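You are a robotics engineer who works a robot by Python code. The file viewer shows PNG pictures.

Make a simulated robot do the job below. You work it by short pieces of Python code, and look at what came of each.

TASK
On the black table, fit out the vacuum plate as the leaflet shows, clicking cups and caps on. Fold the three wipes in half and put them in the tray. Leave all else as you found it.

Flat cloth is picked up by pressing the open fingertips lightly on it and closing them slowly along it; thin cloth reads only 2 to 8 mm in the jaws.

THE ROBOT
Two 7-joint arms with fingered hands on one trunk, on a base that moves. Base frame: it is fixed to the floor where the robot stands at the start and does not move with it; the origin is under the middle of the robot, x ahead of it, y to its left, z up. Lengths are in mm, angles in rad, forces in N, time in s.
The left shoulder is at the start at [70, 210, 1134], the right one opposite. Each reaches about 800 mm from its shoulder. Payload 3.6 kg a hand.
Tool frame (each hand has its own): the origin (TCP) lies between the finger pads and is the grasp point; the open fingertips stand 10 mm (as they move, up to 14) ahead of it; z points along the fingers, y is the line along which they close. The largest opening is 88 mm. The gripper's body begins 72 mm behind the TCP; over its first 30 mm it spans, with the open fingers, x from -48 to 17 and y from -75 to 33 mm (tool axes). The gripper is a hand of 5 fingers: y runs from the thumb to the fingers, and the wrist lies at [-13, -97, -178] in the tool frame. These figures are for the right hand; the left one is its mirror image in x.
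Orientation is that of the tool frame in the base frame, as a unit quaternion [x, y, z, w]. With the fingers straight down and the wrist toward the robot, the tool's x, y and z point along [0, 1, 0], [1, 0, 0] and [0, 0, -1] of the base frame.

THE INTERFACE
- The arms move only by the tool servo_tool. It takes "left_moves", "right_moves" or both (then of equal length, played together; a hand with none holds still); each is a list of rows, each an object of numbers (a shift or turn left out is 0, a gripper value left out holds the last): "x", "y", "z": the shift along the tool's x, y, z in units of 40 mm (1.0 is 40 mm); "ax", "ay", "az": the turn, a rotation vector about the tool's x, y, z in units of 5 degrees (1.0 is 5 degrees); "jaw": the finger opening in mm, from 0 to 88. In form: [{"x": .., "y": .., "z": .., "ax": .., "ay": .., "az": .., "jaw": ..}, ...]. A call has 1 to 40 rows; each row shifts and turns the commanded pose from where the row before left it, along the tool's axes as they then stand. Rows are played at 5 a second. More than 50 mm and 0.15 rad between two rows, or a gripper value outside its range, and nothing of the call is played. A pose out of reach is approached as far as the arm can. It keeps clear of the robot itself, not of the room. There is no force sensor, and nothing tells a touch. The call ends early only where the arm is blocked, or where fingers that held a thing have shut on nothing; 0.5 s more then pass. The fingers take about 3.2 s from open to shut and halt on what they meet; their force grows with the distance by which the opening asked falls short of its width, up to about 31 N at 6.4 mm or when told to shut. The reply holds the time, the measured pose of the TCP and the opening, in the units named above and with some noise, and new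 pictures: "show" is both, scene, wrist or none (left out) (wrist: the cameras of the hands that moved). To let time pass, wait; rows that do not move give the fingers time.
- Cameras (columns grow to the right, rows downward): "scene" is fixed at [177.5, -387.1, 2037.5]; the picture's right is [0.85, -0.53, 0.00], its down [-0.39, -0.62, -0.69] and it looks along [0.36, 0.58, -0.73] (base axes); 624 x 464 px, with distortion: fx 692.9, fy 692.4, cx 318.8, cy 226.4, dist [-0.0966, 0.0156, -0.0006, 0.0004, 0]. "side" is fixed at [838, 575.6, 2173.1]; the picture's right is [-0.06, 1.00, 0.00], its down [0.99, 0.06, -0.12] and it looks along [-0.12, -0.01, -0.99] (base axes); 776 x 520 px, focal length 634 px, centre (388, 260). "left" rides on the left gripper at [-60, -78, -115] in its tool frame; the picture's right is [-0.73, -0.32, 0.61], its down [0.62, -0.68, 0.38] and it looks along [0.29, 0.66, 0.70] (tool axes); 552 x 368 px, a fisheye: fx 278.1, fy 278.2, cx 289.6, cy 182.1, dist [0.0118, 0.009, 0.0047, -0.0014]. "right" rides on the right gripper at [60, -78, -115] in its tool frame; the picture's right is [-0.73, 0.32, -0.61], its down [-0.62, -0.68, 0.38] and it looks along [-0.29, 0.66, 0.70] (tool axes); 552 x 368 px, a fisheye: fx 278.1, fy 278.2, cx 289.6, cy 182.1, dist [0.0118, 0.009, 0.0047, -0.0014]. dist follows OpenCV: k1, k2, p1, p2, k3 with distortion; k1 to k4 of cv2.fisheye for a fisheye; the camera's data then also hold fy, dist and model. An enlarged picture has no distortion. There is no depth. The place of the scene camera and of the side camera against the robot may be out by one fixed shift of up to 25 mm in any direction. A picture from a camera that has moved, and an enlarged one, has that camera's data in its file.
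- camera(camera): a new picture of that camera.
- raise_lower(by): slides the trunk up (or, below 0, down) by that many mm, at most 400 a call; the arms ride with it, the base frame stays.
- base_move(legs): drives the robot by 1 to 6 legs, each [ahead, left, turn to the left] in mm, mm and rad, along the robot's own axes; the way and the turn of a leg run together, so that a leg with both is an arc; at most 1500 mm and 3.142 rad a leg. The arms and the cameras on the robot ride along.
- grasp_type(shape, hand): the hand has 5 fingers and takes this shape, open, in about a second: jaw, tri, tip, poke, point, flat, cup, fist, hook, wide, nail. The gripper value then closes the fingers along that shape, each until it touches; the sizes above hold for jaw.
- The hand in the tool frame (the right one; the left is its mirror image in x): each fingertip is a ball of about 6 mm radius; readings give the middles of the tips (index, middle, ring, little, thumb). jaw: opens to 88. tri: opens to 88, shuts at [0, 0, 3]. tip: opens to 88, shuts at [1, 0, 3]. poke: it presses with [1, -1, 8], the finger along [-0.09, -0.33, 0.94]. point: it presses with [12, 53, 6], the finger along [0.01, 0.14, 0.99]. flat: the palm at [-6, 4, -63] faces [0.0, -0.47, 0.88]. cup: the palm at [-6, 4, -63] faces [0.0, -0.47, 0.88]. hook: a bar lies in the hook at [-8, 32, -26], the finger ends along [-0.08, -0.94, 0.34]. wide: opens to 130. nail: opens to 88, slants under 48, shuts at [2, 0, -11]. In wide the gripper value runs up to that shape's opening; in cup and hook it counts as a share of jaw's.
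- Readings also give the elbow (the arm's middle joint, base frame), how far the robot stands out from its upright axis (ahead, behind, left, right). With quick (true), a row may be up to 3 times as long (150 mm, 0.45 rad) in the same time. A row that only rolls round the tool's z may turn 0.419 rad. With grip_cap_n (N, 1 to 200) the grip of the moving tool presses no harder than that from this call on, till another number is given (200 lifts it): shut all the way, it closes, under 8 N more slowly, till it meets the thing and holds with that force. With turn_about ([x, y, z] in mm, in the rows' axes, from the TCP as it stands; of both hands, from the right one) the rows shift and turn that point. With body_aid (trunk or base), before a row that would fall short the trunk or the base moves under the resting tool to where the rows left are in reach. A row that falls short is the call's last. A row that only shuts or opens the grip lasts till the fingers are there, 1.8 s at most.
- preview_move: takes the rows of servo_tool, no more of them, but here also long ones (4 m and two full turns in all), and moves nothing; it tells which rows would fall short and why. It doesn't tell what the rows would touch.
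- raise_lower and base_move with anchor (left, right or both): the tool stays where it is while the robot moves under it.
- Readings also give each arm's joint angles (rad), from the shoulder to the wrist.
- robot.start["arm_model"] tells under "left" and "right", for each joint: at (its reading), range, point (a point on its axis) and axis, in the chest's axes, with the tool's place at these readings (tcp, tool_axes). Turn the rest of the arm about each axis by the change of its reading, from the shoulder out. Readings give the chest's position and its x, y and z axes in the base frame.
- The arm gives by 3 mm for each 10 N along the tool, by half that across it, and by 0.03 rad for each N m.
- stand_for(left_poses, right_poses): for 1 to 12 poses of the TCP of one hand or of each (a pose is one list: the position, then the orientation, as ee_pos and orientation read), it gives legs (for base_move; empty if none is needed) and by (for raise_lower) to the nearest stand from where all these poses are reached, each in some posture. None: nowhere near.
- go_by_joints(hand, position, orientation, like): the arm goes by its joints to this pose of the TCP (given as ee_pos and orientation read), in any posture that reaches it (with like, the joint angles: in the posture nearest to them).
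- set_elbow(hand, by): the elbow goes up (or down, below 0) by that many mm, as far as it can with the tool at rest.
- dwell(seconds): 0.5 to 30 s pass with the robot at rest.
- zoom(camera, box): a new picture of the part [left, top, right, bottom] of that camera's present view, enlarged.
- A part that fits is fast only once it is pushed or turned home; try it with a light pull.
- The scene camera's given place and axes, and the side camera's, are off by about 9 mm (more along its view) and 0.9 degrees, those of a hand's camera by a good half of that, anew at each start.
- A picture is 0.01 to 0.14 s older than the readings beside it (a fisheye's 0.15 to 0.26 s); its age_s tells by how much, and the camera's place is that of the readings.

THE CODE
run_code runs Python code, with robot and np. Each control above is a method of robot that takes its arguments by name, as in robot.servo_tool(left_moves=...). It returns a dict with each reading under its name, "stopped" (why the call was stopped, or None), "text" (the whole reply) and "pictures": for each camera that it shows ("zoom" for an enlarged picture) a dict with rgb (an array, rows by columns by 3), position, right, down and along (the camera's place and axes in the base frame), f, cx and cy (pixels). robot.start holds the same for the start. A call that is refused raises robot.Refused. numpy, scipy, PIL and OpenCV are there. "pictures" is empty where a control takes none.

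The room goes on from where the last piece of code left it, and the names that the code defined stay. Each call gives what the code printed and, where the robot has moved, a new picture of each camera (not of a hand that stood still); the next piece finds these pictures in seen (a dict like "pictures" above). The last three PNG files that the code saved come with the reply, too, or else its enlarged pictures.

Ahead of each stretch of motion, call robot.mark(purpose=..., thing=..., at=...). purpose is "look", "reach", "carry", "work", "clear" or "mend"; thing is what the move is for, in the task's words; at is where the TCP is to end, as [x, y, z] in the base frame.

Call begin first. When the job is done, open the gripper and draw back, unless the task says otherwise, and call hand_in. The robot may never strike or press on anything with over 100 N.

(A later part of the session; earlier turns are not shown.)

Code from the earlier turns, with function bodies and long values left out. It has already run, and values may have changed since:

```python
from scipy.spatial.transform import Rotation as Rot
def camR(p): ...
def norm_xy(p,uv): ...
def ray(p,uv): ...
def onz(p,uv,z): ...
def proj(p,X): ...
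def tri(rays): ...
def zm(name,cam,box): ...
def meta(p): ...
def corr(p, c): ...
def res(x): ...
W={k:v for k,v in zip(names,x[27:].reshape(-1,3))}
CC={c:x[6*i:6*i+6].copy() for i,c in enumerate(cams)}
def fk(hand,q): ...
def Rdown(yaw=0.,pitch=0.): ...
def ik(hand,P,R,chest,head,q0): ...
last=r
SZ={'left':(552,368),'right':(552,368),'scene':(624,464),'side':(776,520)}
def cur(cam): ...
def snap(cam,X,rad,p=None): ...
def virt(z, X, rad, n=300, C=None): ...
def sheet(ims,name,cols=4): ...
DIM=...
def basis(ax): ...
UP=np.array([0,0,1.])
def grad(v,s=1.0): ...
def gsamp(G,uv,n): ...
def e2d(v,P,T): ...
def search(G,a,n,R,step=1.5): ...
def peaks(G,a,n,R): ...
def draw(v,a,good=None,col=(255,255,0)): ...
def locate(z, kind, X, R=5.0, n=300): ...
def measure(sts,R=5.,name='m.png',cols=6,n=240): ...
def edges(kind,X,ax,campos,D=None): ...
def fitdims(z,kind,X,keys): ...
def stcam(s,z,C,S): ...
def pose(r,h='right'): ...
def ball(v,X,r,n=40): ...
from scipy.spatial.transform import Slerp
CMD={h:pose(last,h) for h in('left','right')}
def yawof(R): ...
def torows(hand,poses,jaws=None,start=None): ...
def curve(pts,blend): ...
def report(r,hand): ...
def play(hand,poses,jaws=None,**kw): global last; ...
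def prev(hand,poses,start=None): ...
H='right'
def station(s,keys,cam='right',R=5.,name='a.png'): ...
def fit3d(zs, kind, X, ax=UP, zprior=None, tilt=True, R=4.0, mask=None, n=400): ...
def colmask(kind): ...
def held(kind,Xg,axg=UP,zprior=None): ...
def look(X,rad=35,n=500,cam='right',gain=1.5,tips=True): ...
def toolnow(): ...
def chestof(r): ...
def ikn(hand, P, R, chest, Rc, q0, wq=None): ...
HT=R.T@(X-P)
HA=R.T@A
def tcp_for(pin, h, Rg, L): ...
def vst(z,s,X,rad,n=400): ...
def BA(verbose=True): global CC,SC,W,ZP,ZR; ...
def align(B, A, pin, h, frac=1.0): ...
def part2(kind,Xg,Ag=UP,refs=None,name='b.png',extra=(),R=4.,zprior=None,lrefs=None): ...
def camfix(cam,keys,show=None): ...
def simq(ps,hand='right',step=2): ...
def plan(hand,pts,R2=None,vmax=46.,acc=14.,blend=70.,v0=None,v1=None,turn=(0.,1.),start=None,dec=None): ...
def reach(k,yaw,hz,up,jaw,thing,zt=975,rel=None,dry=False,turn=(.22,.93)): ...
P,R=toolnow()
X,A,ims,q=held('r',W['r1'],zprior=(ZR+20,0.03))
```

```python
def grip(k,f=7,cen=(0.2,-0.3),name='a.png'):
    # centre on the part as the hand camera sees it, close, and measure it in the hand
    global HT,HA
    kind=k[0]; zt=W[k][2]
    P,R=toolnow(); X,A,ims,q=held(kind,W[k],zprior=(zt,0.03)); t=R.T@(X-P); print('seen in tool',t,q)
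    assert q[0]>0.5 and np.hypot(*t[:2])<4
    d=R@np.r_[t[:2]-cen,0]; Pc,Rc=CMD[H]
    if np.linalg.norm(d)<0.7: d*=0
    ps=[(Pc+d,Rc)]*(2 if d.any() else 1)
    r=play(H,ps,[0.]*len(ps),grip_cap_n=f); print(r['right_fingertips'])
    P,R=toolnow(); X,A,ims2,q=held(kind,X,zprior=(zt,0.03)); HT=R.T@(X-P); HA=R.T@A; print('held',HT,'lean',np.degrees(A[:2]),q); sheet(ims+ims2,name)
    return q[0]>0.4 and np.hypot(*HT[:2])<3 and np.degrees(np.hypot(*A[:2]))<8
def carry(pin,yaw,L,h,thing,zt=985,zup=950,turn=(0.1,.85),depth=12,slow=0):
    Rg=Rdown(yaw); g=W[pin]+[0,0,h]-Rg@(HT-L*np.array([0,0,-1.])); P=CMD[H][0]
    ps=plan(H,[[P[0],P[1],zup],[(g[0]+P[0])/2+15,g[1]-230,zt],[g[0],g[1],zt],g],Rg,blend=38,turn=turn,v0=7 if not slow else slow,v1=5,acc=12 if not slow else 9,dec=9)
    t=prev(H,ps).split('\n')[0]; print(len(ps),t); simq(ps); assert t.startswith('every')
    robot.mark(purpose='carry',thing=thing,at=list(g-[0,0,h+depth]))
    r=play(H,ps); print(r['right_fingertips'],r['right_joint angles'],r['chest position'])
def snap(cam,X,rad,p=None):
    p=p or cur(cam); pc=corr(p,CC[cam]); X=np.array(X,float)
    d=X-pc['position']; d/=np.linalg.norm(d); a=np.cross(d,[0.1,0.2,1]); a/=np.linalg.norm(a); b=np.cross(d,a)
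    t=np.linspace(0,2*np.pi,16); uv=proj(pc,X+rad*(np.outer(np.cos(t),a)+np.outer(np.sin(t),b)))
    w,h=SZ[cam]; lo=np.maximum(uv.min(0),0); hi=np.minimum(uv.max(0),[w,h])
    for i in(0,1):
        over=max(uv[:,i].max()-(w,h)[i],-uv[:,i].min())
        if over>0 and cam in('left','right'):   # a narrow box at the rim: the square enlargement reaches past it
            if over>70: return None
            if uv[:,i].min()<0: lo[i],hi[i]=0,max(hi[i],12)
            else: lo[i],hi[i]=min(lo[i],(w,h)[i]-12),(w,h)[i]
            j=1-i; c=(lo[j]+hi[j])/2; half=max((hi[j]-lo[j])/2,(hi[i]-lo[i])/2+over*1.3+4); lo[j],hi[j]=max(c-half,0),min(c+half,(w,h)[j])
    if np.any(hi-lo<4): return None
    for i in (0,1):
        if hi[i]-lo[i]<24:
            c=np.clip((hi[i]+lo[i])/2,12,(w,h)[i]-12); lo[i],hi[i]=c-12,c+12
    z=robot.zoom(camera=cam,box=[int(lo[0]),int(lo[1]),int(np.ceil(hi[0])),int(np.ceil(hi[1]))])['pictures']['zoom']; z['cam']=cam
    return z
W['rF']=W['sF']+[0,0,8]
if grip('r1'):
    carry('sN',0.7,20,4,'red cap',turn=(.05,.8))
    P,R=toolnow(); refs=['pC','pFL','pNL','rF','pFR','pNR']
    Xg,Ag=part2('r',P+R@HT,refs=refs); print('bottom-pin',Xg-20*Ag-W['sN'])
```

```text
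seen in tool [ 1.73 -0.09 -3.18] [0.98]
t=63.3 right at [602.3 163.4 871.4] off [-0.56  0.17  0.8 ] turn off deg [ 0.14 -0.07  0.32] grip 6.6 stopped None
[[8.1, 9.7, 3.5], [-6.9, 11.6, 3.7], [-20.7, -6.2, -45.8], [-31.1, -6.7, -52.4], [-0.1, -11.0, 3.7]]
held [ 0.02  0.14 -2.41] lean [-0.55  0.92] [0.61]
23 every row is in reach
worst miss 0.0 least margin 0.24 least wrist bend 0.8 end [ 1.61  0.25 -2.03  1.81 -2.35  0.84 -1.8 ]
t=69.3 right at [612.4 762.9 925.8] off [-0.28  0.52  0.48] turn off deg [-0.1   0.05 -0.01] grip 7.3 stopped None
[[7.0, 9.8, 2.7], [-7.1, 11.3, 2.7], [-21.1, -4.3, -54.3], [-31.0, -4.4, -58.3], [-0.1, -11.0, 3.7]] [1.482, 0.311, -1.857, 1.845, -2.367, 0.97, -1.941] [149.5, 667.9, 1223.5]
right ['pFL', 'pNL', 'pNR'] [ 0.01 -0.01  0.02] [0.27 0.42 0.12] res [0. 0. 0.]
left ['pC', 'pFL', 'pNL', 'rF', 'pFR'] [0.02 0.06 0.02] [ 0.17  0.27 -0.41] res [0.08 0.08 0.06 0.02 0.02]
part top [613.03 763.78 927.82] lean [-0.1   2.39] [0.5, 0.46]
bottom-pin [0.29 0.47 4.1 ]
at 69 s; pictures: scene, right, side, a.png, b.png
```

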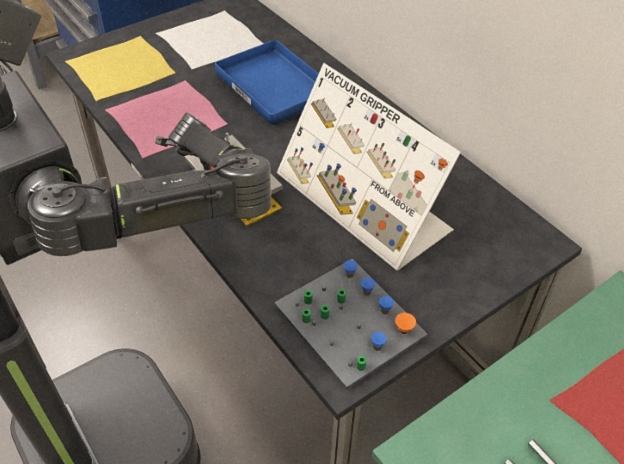

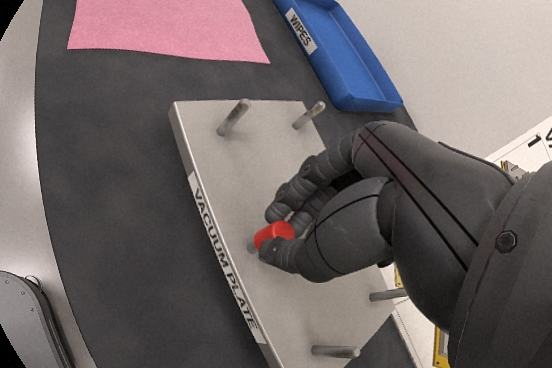

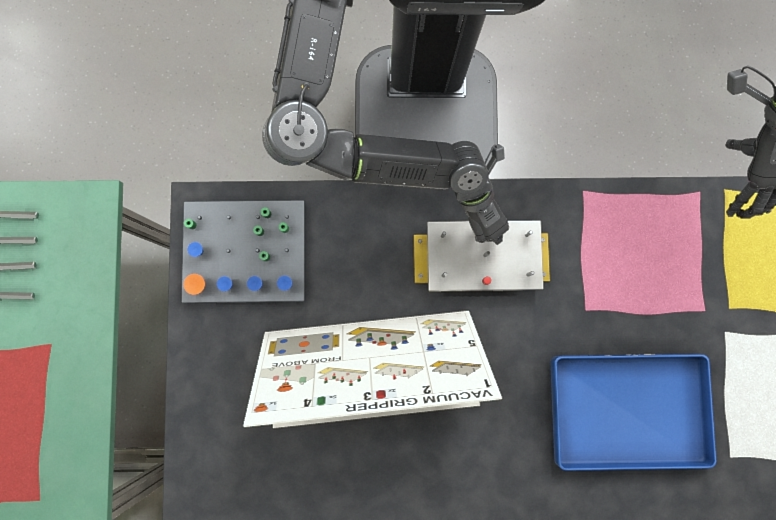

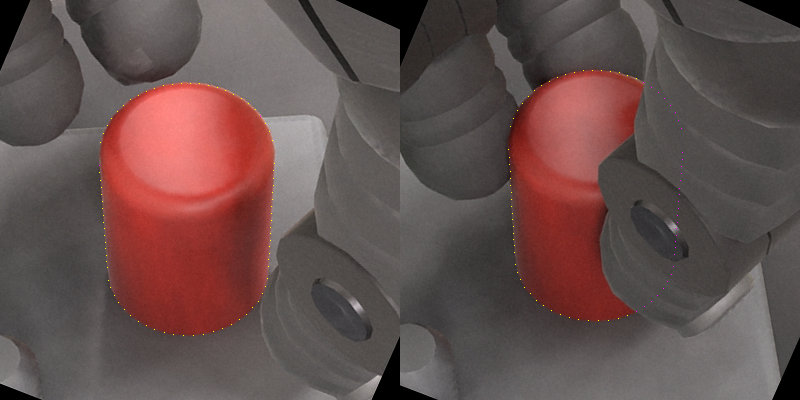

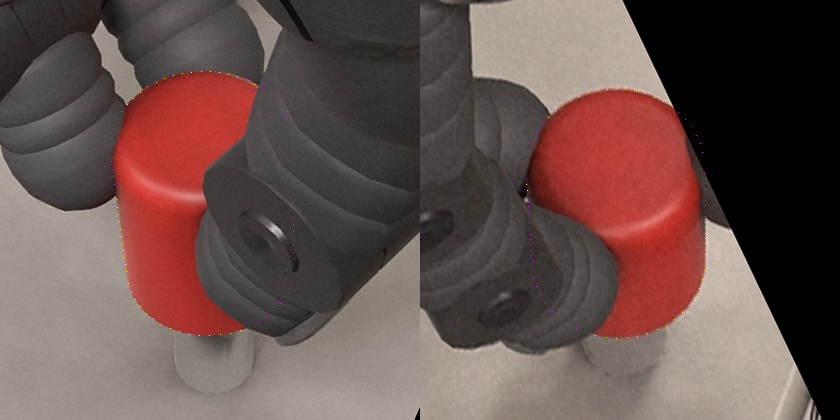

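```python
def insert(X,A,L,pin,depth,step=(2,4.5,7.5),frac=1.,**kw):
    B=X-L*A; h=(B-W[pin])[2]; P1,R1=align(B,A,pin,min(h,max(1.5,h-2.5)),frac); h1=min(h,max(1.5,h-2.5))
    tot=h1+depth; ds=[d for d in step if d<tot-1.5]
    while tot-ds[-1]>7: ds.append(ds[-1]+min(7,max(3,(tot-ds[-1])/2.2)))
    if tot-ds[-1]>3.5: ds.append(tot-1.5)
    ps=[(P1,R1)]+[(P1-[0,0,d],R1) for d in ds+[tot]]
    return play(H,ps,**kw)
r=insert(Xg,Ag,20,'sN',10.6,frac=.7)
Xg,Ag=part2('r',W['sN']+[0,0,9.5],refs=refs,name='a.png'); print('bottom-pin',Xg-20*Ag-W['sN'])
assert (Xg-20*Ag-W['sN'])[2]<-8
robot.mark(purpose='work',thing='red cap',at=list(W['sN']+[0,0,17]))
Rg=Rdown(.7); g=W['sN']+[0,0,22.]-Rg@np.array([0,2.,0])
ps=plan(H,[[CMD[H][0][0],CMD[H][0][1],922],g],Rg,vmax=9,acc=5,v1=4,blend=3)
r=play(H,[CMD[H]]+ps+[ps[-1]],[22.]+[None]*len(ps)+[0.],grip_cap_n=7); print(r['right_fingertips'])
P,R=toolnow()
Xg,Ag=part2('r',W['sN']+[0,0,9.2],refs=refs,extra=[look(P-[0,0,10],25,420),look(P-[0,0,10],25,420,'left')]); print('bottom-pin',Xg-20*Ag-W['sN'],'in tool',R.T@(Xg-P))
```

```text
t=71.1 right at [611.9 761.6 910.9] off [-0.5  0.2  0.3] turn off deg [-0.09  0.07 -0.01] grip 6.6 stopped None
right ['pFL', 'pNL', 'pNR'] [-0.02 -0.01  0.01] [0.99 0.29 0.34] res [0.02 0.01 0.01]
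left ['pC', 'pFL', 'pNL', 'rF', 'pFR'] [0.03 0.05 0.02] [ 0.1   0.31 -0.31] res [0.09 0.04 0.05 0.03 0.03]
part top [612.94 761.58 913.46] lean [ 0.41 -2.09] [0.55, 0.5]
bottom-pin [  0.03  -0.18 -10.26]
t=75.7 right at [611.  761.3 926.3] off [-0.24  0.11  0.56] turn off deg [-0.1  -0.21 -0.01] grip 0.0 stopped None
[[6.8, 3.6, 4.2], [-7.4, 2.6, 2.5], [-21.2, -4.9, -50.9], [-29.9, -6.3, -55.7], [0.6, -2.2, 1.7]]
right ['pFL', 'pNL', 'pNR'] [ 0.01 -0.04  0.01] [ 0.36  0.2  -0.02] res [0.02 0.02 0.01]
left ['pC', 'pFL', 'pNL', 'rF', 'pFR'] [0.02 0.06 0.02] [ 0.14  0.25 -0.41] res [0.06 0.08 0.07 0.02 0.02]
part top [612.39 762.23 913.33] lean [ 0.09 -0.02] [0.54, 0.55]
bottom-pin [ -0.41  -0.24 -10.4 ] in tool [-0.45  2.15 12.87]
at 76 s; pictures: scene, right, side, a.png, b.png
```

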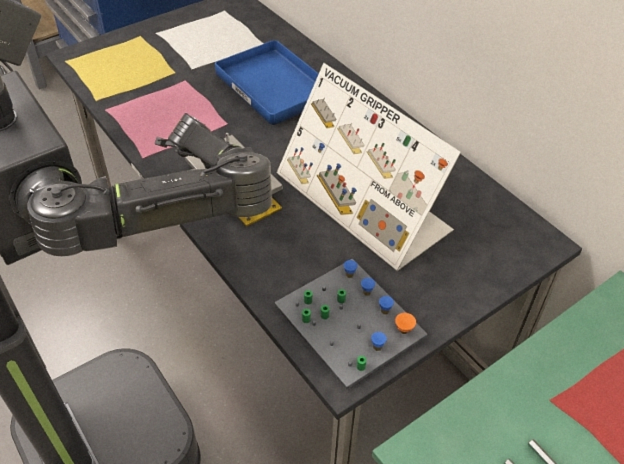

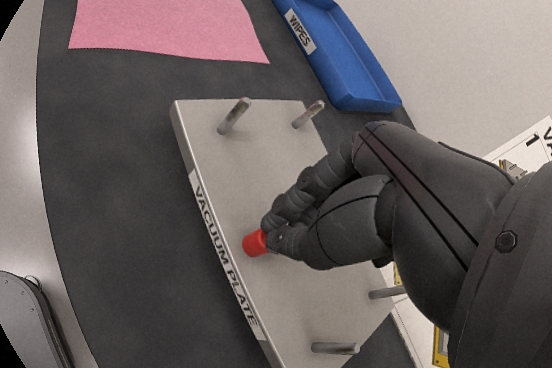

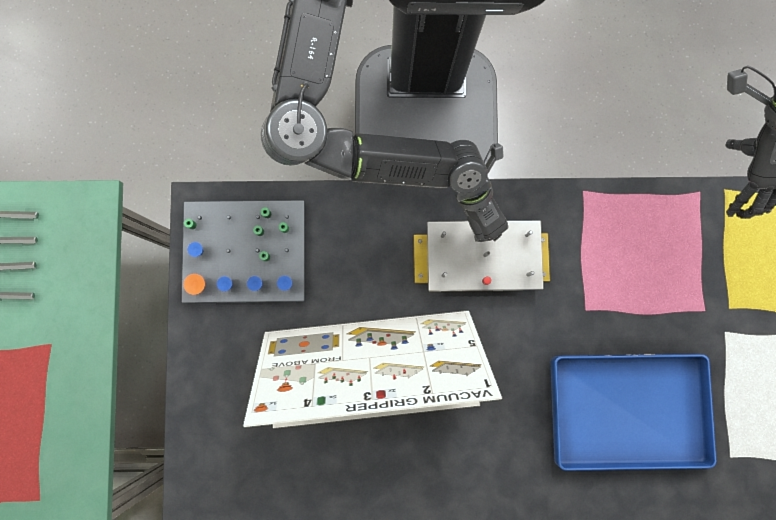

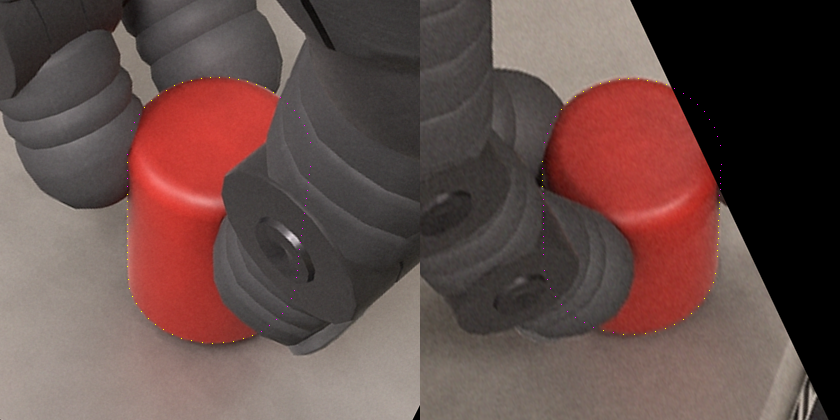

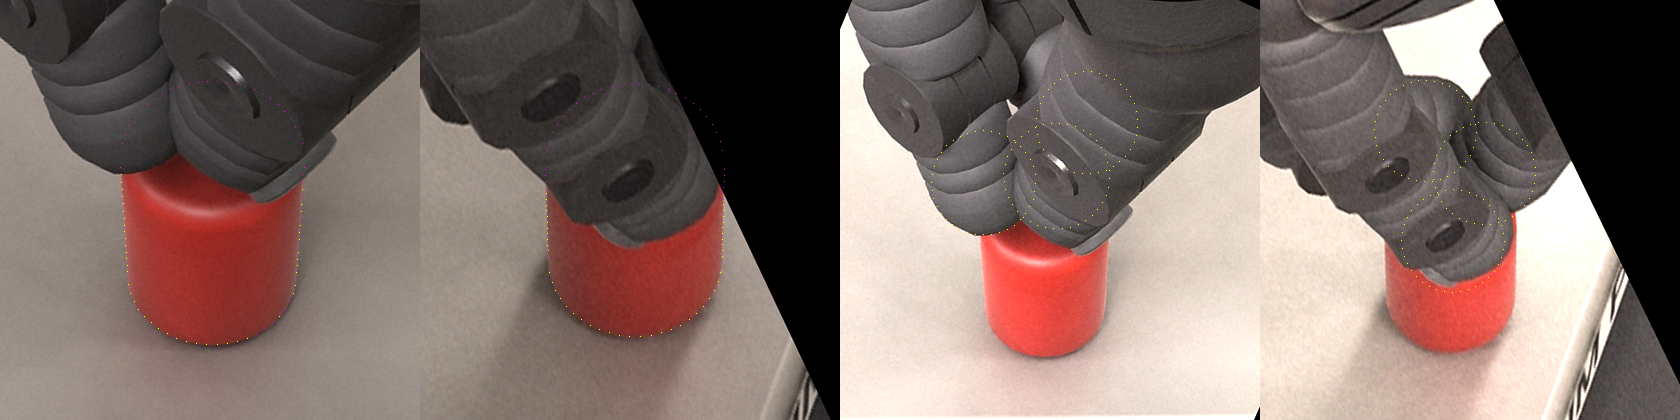

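```python
P,R=CMD[H]; xy=P[:2]+[1.0,0.5]
r=play(H,[(np.r_[xy,z],R) for z in(923.5,920.5,917,913.5,910)]); print(r['right_fingertips'])
P,R=toolnow()
Xg,Ag=part2('r',W['sN']+[0,0,8.2],refs=refs,extra=[look(P-[0,0,10],25,420)]); print('bottom-pin',Xg-20*Ag-W['sN'],'in tool',R.T@(Xg-P))
```

```text
t=77.3 right at [612.3 762.8 919.6] off [0.06 1.11 9.6 ] turn off deg [ 0.27 -0.51  0.09] grip 0.0 stopped None
[[7.0, 2.7, 3.2], [-8.1, 1.9, 2.9], [-20.4, -3.8, -52.8], [-31.2, -6.3, -58.3], [-0.3, -3.9, 3.0]]
right ['pFL', 'pNL', 'pNR'] [ 0.04 -0.05  0.01] [ 0.31  0.32 -0.06] res [0.03 0.02 0.01]
left ['pC', 'pFL', 'pNL', 'rF', 'pFR'] [0.03 0.06 0.01] [ 0.06  0.13 -0.28] res [0.13 0.09 0.02 0.02 0.07]
part top [612.72 762.89 911.93] lean [0.11 1.09] [0.51, 0.44]
bottom-pin [ -0.08   0.03 -11.8 ] in tool [-0.62  0.79  7.64]
at 77 s; pictures: scene, right, side, b.png
```

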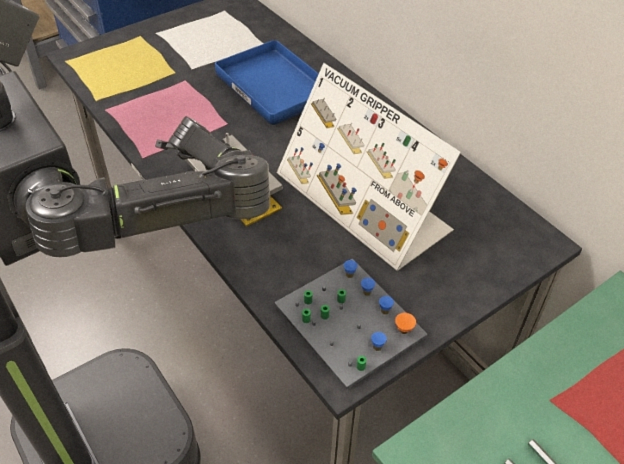

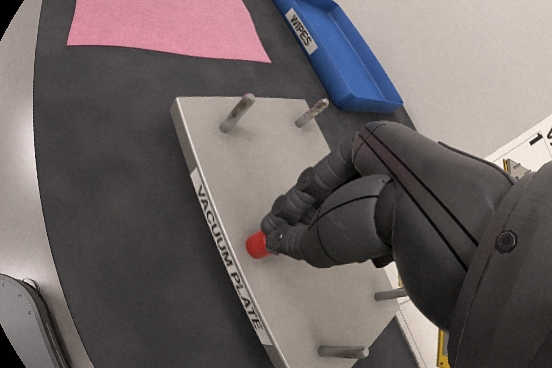

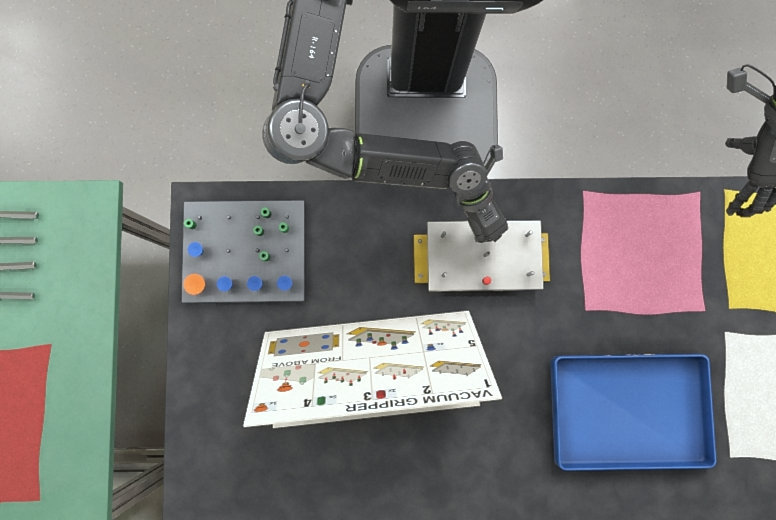

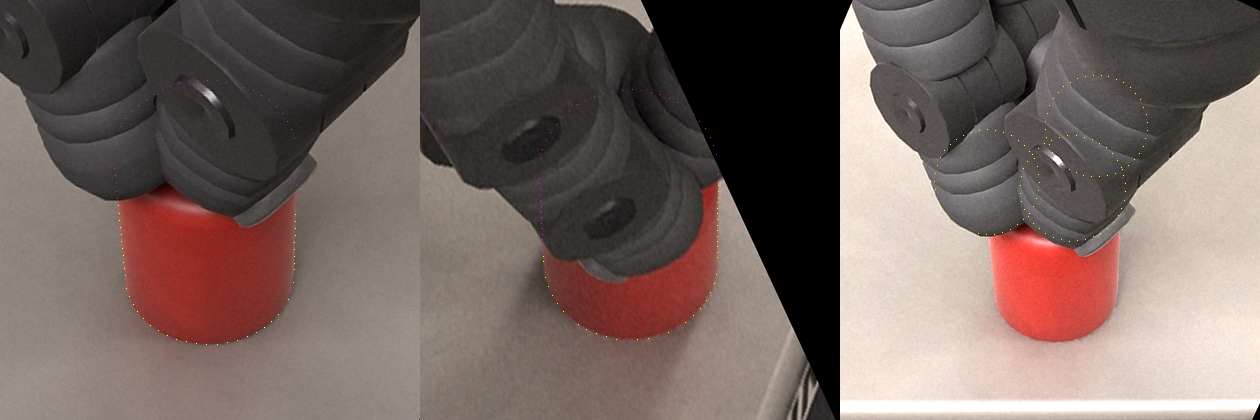

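```python
P,R=CMD[H]; c=W['sN'][:2]+[.2,-.3]
up=[(np.r_[P[:2],916],R),(np.r_[(P[:2]+c)/2,921],R),(np.r_[c,923],R)]
dn=plan(H,[np.r_[c,ZP+16.6]],vmax=8,acc=5,v1=3,start=up[-1]); pe=dn[-1]
r=play(H,up+[up[-1]]+dn+[pe],[None,None,25.,25.]+[None]*len(dn)+[0.],grip_cap_n=7); print(r['right_fingertips'])
r=play(H,[(pe[0]+[0,0,1.5],R),(pe[0]+[0,0,3],R)])
Xg,Ag=part2('r',W['sN']+[0,0,8.2],refs=refs); print('bottom-pin',Xg-20*Ag-W['sN'])
```

```text
t=80.8 right at [612.9 762.5 908.4] off [-0.07  0.32  0.07] turn off deg [-0.1  -0.21 -0.01] grip 9.2 stopped None
[[7.8, 8.7, 4.0], [-7.8, 10.7, 3.8], [-21.2, -6.0, -51.4], [-30.5, -6.6, -56.0], [-0.2, -11.4, 2.0]]
t=81.7 right at [612.9 762.3 909.6] off [-0.07  0.12 -1.73] turn off deg [-0.05 -0.1  -0.01] grip 8.8 stopped None
right ['pFL', 'pNL', 'pNR'] [ 0.02  0.   -0.01] [ 0.31  0.   -0.16] res [0.01 0.02 0.01]
left ['pC', 'pFL', 'pNL', 'rF', 'pFR'] [0.04 0.06 0.02] [ 0.21  0.35 -0.47] res [0.08 0.05 0.06 0.04 0.02]
part top [612.76 762.45 911.95] lean [ 0.11 -0.32] [0.55, 0.45]
bottom-pin [ -0.04   0.08 -11.79]
at 82 s; pictures: scene, right, side, b.png
```

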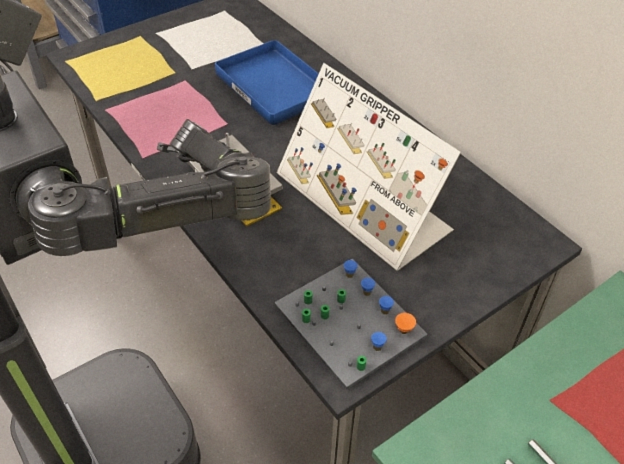

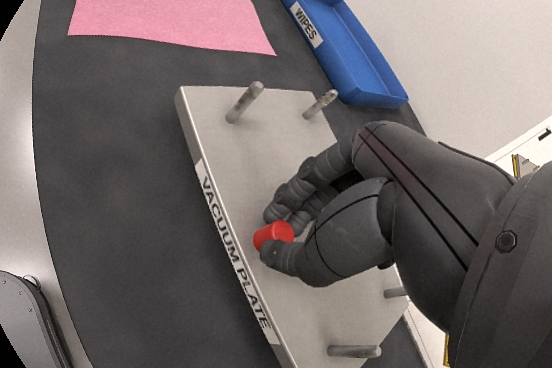

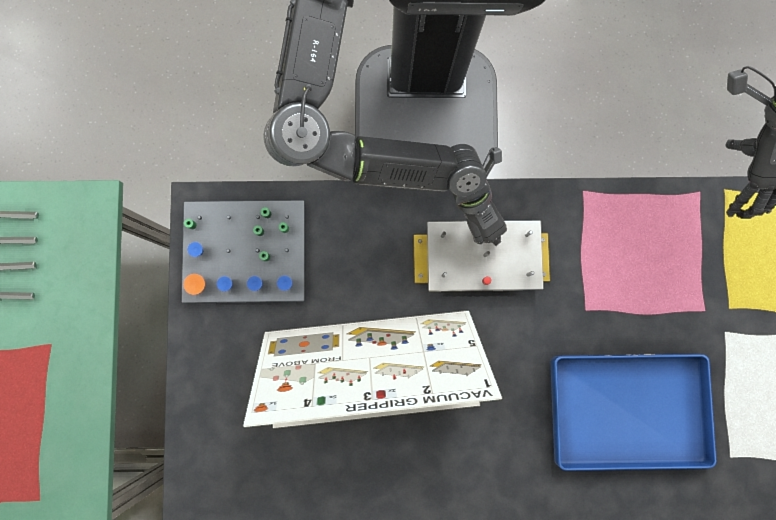

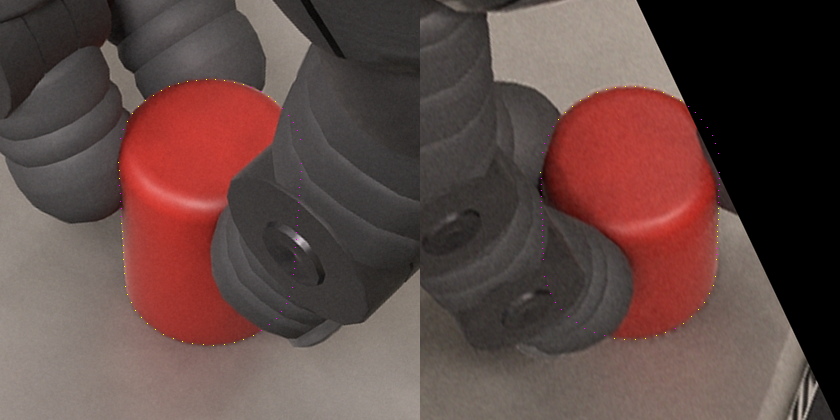

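```python
W['rN']=W['sN']+[0,0,8]
z=snap('scene',[679.4,303.6,ZR+6],18); z2=snap('side',[679.4,303.6,ZR+6],18)
DIM['t']=DIM['s']; X,A,ims,q=fit3d([z,z2],'s',np.array([679.4,303.6,ZR+11]),tilt=False); print('peg top',X,X[2]-ZR,q)
reach('g4',-.15,22,985,28,'green sleeve',rel=(28,'red cap'),turn=(.15,.9))
ok=grip('g4'); print(ok)
```

```text
peg top [679.61 303.37 862.73] 8.938498125324713 [0.48, 0.78]
17 every row is in reach
worst miss 0.0 least margin 0.24 least wrist bend 0.9 end [ 1.22  1.32 -1.76  2.04 -2.62  0.9  -1.75]
t=83.6 right at [612.4 762.3 911.6] off [-0.57  0.12  0.27] turn off deg [-0.1  -0.21 -0.01] grip 26.6 stopped None
t=88.0 right at [630.1 354.9 876.4] off [-0.77 -0.52  0.61] turn off deg [-0.07  0.09  0.08] grip 26.8 stopped None
[1.436, 1.304, -2.007, 2.046, -2.627, 0.876, -1.684] [148.9, 666.3, 1223.9]
part in tool [ 0.46  0.47 -3.31] [[7.3, 19.9, 4.1], [-7.7, 20.0, 2.8], [-21.1, -6.2, -46.0], [-31.2, -7.2, -51.7], [0.1, -21.8, 2.6]]
seen in tool [ 0.98  0.62 -3.31] [0.72]
t=89.0 right at [631.6 356.4 876.3] off [-0.29  0.35  0.51] turn off deg [-0.07  0.09  0.08] grip 8.6 stopped None
[[7.5, 10.1, 4.6], [-6.9, 12.3, 3.6], [-21.1, -5.5, -47.4], [-31.2, -7.2, -51.7], [-0.1, -14.9, 2.9]]
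held [-0.94 -1.7  -3.62] lean [ 0.12 -0.02] [0.56]
True
at 89 s; pictures: scene, right, side, a.png
```

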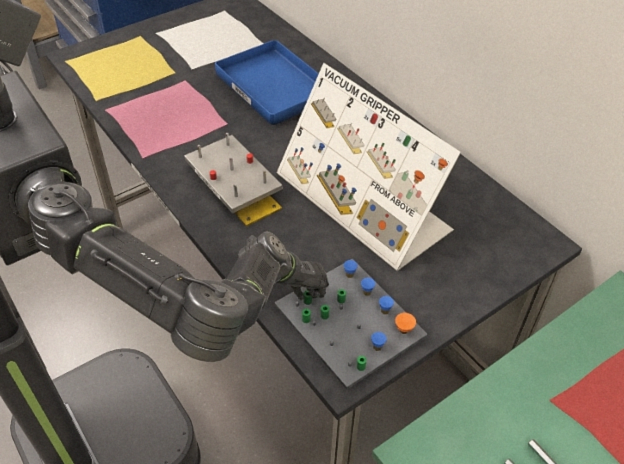

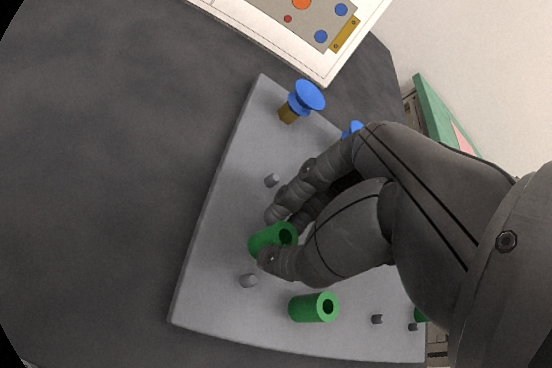

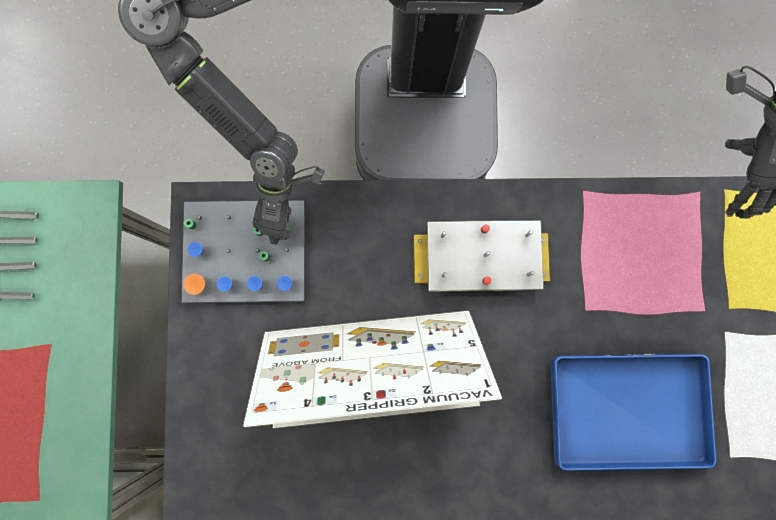

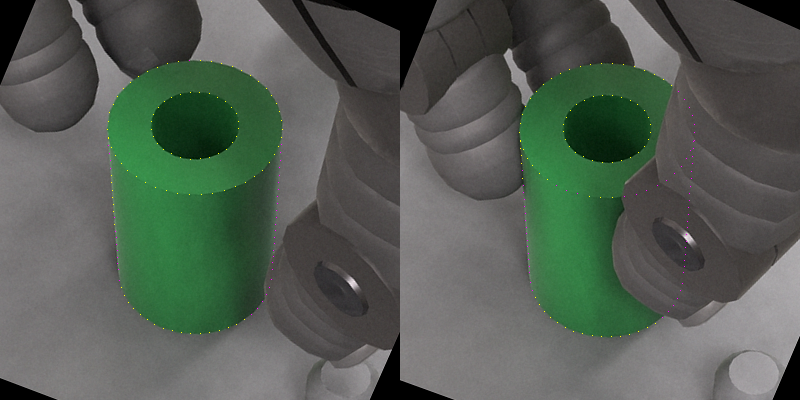

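```python
carry('pFL',0.5,26,5,'green sleeve',zt=998,depth=38)
P,R=toolnow(); refs=['pC','pNL','rF','rN','pFR','pNR']
Xg,Ag=part2('g',P+R@HT,refs=refs); print('bottom-pin',Xg-26*Ag-W['pFL'],'in tool',R.T@(Xg-P))
def part1(kind,Xg,Ag=UP,zprior=None):
    D=DIM[kind]; c=Xg-Ag*D['L']/2; rad=max(D['L']/2+9,D['r']+7) if kind not in 'bo' else D['r']+12
    v=vst(snap('right',c,rad*1.3),'nowright',c,rad,420)
    return fit3d([v],kind,Xg,Ag,mask=colmask(kind),n=420,zprior=zprior)
X1,A1,ims,q=part1('g',Xg); print('one view',X1-26*A1-W['pFL'],np.degrees(A1[:2]))
```

```text
18 every row is in reach
worst miss 0.0 least margin 0.31 least wrist bend 0.92 end [ 1.46 -0.07 -1.72  1.2  -2.18  1.01 -2.09]
t=93.7 right at [699.2 856.6 957.1] off [ 0.04  0.92 -0.02] turn off deg [-0.26  0.02 -0.08] grip 8.8 stopped None
[[8.5, 7.6, 3.1], [-6.9, 10.3, 2.4], [-20.9, -3.7, -55.6], [-30.5, -4.7, -59.3], [0.4, -12.5, 3.6]] [1.415, -0.052, -1.646, 1.229, -2.243, 1.065, -2.117] [149.6, 668.6, 1223.2]
right ['pC', 'pNL', 'rF'] [0.   0.03 0.02] [ 0.03 -0.06  0.08] res [0.04 0.   0.04]
left ['pNL', 'rN'] [0.04 0.02 0.02] [-0.13  0.13 -0.42] res [0.02 0.02]
part top [697.88 855.93 960.73] lean [0.94 0.21] [0.64, 0.61]
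bottom-pin [-0.67  1.79  5.  ] in tool [-0.19 -1.04 -3.67]
one view [-0.92  1.76  5.39] [0.88 0.18]
at 94 s; pictures: scene, right, side, b.png
```

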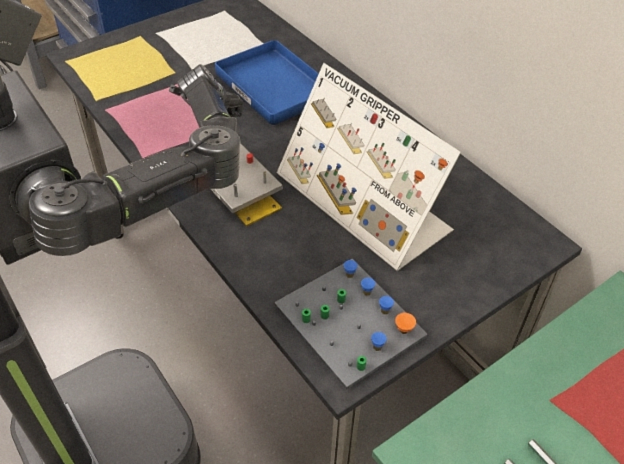

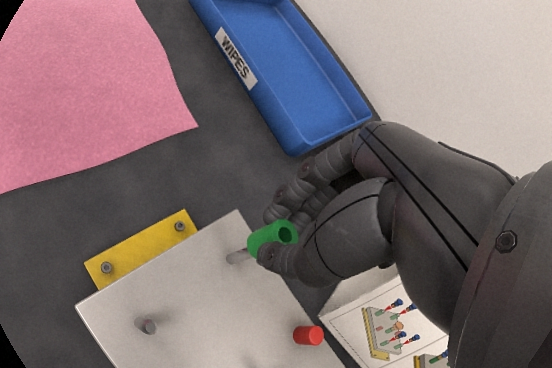

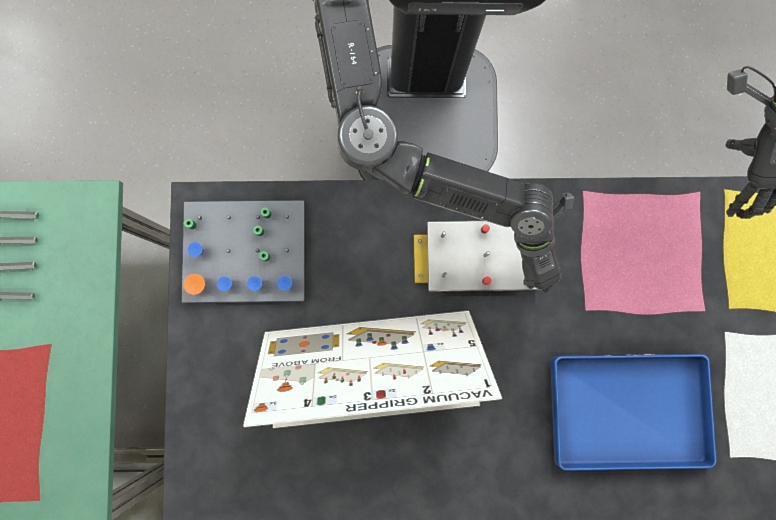

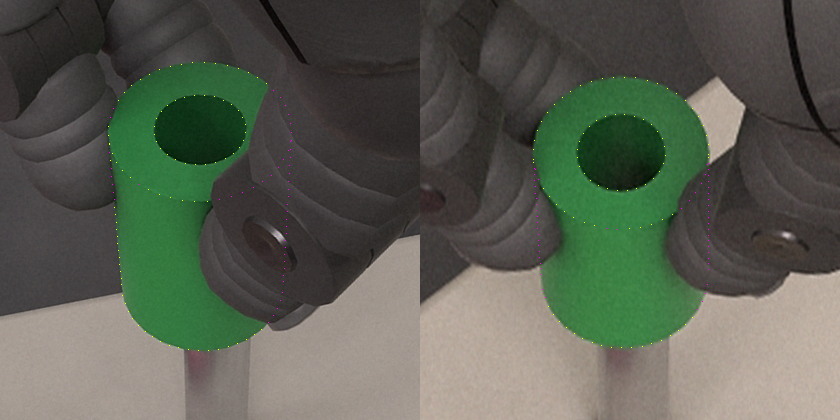

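```python
MEANOFF=np.array([-.4,0,.3])
def relax():
    P,_=pose(last); return 0.5*(MEANOFF-(P-CMD[H][0]))
def sleeve_on(pin,Xg,Ag,refs,two=True):
    insert(Xg+relax(),Ag,26,pin,6.5,step=(2,4.5),frac=.8)
    camfix('right',refs); X,A,ims,q=part1('g',W[pin]+[0,0,19.5]); d=X-26*A-W[pin]; print('threaded',d,np.degrees(A[:2]),q)
    if not(d[2]<-4.5 and np.hypot(*d[:2])<1.3): sheet(ims,'b.png'); return False
    P,R=CMD[H]; tot=38+d[2]+0.2
    ps=plan(H,[P-[0,0,tot]],vmax=9,acc=4,v0=5,v1=2.5)
    play(H,ps)
    camfix('right',refs); X,A,ims2,q=part1('g',W[pin]+[0,0,-12]); d=X-26*A-W[pin]; print('down',d,np.degrees(A[:2]),q); sheet(ims+ims2,'b.png')
    return d[2]<-36.5
print(sleeve_on('pFL',Xg,Ag,refs))
```

```text
t=95.1 right at [699.8 854.3 945.7] off [0.04 0.02 0.22] turn off deg [-0.07  0.03 -0.08] grip 8.8 stopped None
right ['pC', 'pNL', 'rF'] [-0.    0.04  0.02] [-0.27  0.15  0.72] res [0.07 0.01 0.05]
threaded [-0.09 -0.3  -5.69] [ 0.2  -0.18] [0.64]
t=96.7 right at [699.8 854.7 914. ] off [0.04 0.42 1.03] turn off deg [-0.07  0.03 -0.08] grip 7.7 stopped None
right ['pNL', 'rF'] [-0.01 -0.01  0.03] [ 0.1  -0.3   0.31] res [0.01 0.01]
down [  0.29  -0.28 -37.59] [ 0.25 -0.48] [0.32]
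True
at 97 s; pictures: scene, right, side, b.png
```

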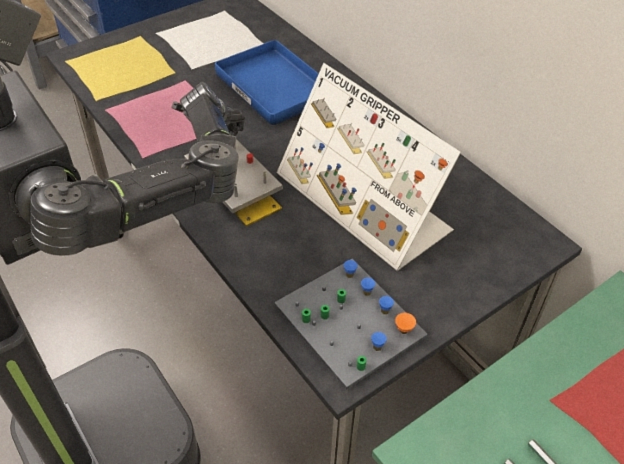

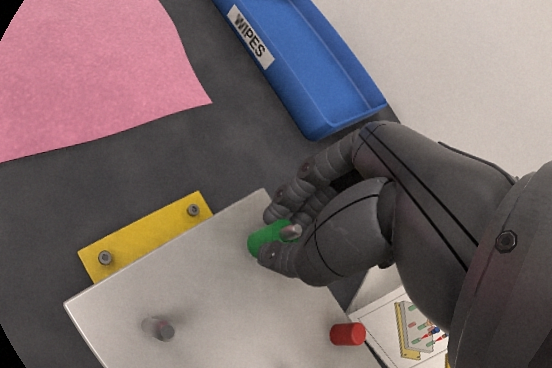

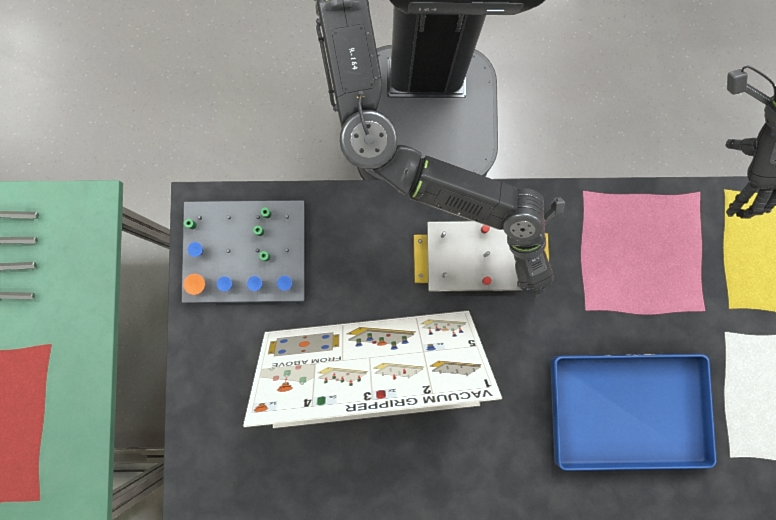

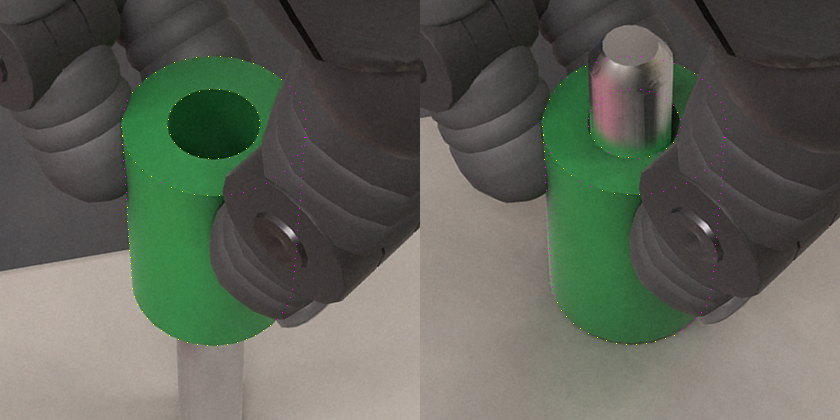

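```python
def grip(k,f=7,cen=(0.2,-0.3),name='a.png',thr=1.5):
    global HT,HA
    kind=k[0]; zt=W[k][2]
    P,R=toolnow(); X,A,ims,q=held(kind,W[k],zprior=(zt,0.03)); t=R.T@(X-P); print('seen in tool',t,q)
    assert q[0]>0.5 and np.hypot(*t[:2])<4
    d=R@np.r_[t[:2]-cen,0]; Pc,Rc=CMD[H]
    d=d*0.7 if np.linalg.norm(d)>thr else d*0
    ps=[(Pc+d,Rc)]*(2 if d.any() else 1)
    r=play(H,ps,[0.]*len(ps),grip_cap_n=f); print(r['right_fingertips'])
    P,R=toolnow(); X,A,ims2,q=held(kind,X,zprior=(zt,0.03)); HT=R.T@(X-P); HA=R.T@A; print('held',HT,'lean',np.degrees(A[:2]),q); sheet(ims+ims2,name)
    return q[0]>0.4 and np.hypot(*HT[:2])<3 and np.degrees(np.hypot(*A[:2]))<8
for k in('FL','NL','C','FR','NR'): W['s_'+k]=W['p'+k].copy()
reach('g5',0.03,22,994,28,'green sleeve',rel=(28,'green sleeve'),zt=980,turn=(.15,.85))
if grip('g5'):
    HT[:2]=HT[:2]*.5+[0,-.4]
    carry('pNL',0.55,26,5,'green sleeve',zt=998,depth=38)
    P,R=toolnow(); refs=['pC','s_FL','rF','rN','pFR','pNR']
    Xg,Ag=part2('g',P+R@HT,refs=refs); print('bottom-pin',Xg-26*Ag-W['pNL'],'in tool',R.T@(Xg-P))
    X1,A1,ims,q=part1('g',Xg); print('one view',X1-26*A1-W['pNL'],np.degrees(A1[:2]))
```

```text
20 every row is in reach
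worst miss 0.0 least margin 0.35 least wrist bend 0.61 end [ 1.38  1.24 -1.89  1.72 -2.31  0.61 -2.18]
t=98.5 right at [699.9 854.1 912.9] off [ 0.14 -0.18 -0.07] turn off deg [-0.07  0.03 -0.08] grip 25.5 stopped None
t=103.7 right at [692.1 321.3 876.7] off [-0.02  0.06  0.91] turn off deg [ 0.   -0.16 -0.02] grip 25.5 stopped None
[1.176, 1.26, -1.63, 1.74, -2.316, 0.663, -2.244] [149.0, 666.2, 1223.5]
part in tool [-0.25 -0.09 -3.26] [[7.1, 20.5, 4.2], [-7.9, 20.1, 4.2], [-20.3, -5.8, -47.1], [-30.9, -7.1, -52.2], [0.1, -21.3, 2.7]]
seen in tool [ 1.09  0.38 -3.25] [0.78]
t=105.3 right at [692.2 321.5 876.7] off [0.08 0.26 0.91] turn off deg [ 0.08 -0.24 -0.02] grip 9.2 stopped None
[[8.1, 10.1, 3.0], [-7.2, 10.4, 4.3], [-20.7, -5.9, -50.7], [-29.8, -6.5, -56.7], [1.0, -11.1, 3.2]]
held [-0.42  0.14 -3.28] lean [ 1.5  -0.33] [0.64]
19 every row is in reach
worst miss 0.0 least margin 0.34 least wrist bend 0.68 end [ 1.59 -0.01 -1.87  1.58 -2.22  1.05 -1.78]
t=110.4 right at [619.  848.6 957.7] off [0.4  0.08 0.29] turn off deg [ 0.1  -0.06 -0.18] grip 9.2 stopped None
[[8.1, 10.1, 3.0], [-7.2, 10.4, 4.3], [-21.0, -4.6, -54.3], [-30.6, -4.9, -58.7], [1.0, -11.1, 3.2]] [1.447, 0.033, -1.714, 1.6, -2.325, 1.173, -1.873] [149.5, 668.4, 1223.8]
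right ['pC', 'rF', 'rN', 'pFR'] [-0.01  0.01  0.02] [-0.47  0.52 -0.27] res [0.02 0.03 0.03 0.03]
left ['s_FL', 'rF', 'pFR'] [0.06 0.04 0.01] [ 0.02  0.09 -0.57] res [0.02 0.04 0.02]
part top [617.95 848.82 961.04] lean [1.53 0.56] [0.64, 0.59]
bottom-pin [-1.16  0.39  5.36] in tool [ 0.51 -0.23 -3.35]
one view [-1.23  0.36  5.48] [1.54 0.51]
at 110 s; pictures: scene, right, side, a.png, b.png
```

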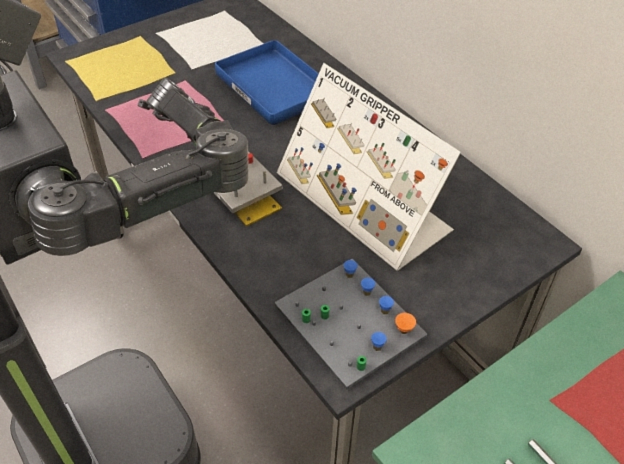

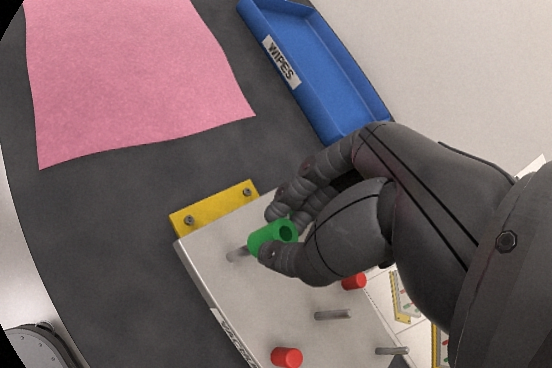

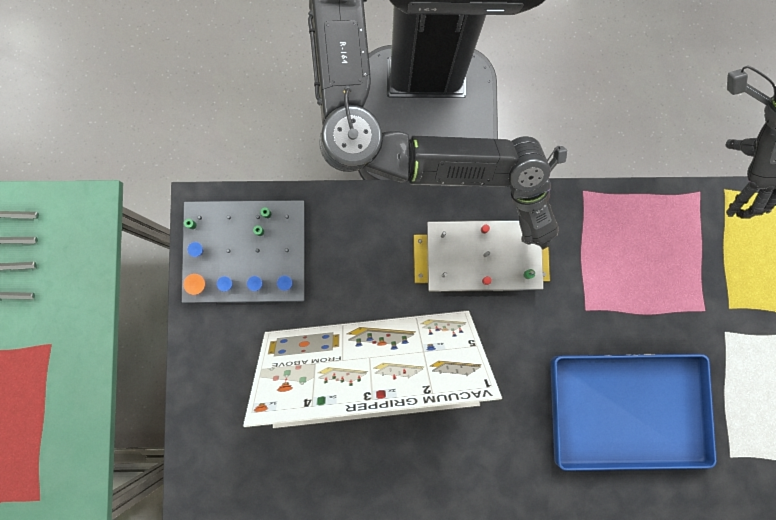

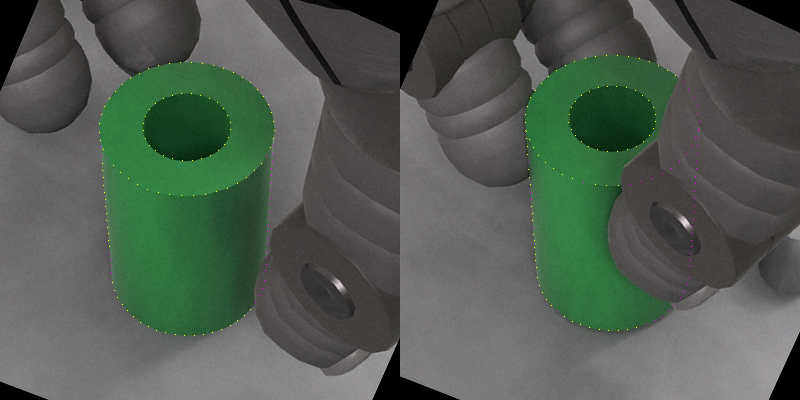

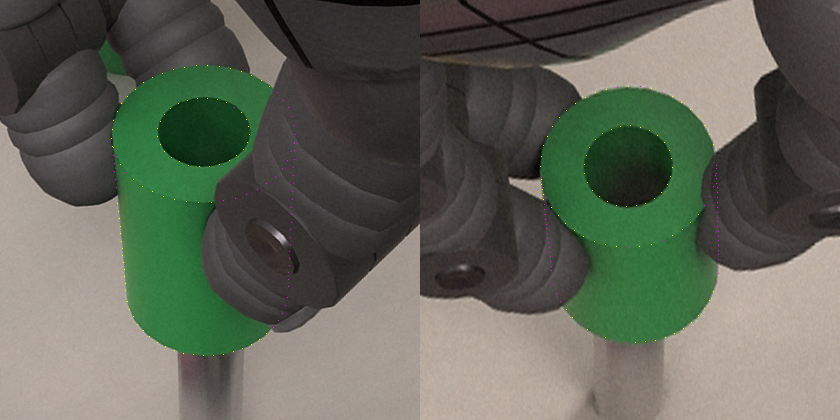

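```python
ok=sleeve_on('pNL',Xg,Ag,refs); print(ok)
if ok:
    reach('g3',-.95,22,994,28,'green sleeve',rel=(28,'green sleeve'),zt=980,turn=(.25,.93),dry=True)
```

```text
t=111.7 right at [619.5 847.5 945.8] off [-0.18 -0.49  0.22] turn off deg [-0.05 -0.18 -0.08] grip 9.2 stopped None
right ['pC', 'rF', 'rN', 'pFR'] [-0.03  0.    0.01] [0.32 0.11 0.36] res [0.05 0.04 0.02 0.02]
threaded [ 0.4  -0.52 -5.86] [ 1.09 -1.02] [0.69]
t=113.4 right at [619.4 848.  913.9] off [-0.28  0.01  0.66] turn off deg [-0.05 -0.18 -0.08] grip 9.0 stopped None
right ['pC', 'rF', 'rN', 'pFR'] [-0.72 -0.06 -0.01] [-0.47  1.4  -0.78] res [0.13 0.06 0.15 0.22]
down [ -0.24  -0.74 -38.61] [-0.1   0.71] [0.38]
True
23 every row is in reach
worst miss 0.0 least margin 0.07 least wrist bend 1.06 end [ 1.67  1.1  -2.28  1.9  -2.4   1.25 -0.99]
[[644. 381. 964.]
 [642. 345. 957.]
 [641. 317. 945.]
 [641. 305. 922.]
 [641. 305. 902.]
 [641. 305. 888.]
 [641. 305. 879.]
 [641. 305. 876.]]
at 113 s; pictures: scene, right, side, b.png
```

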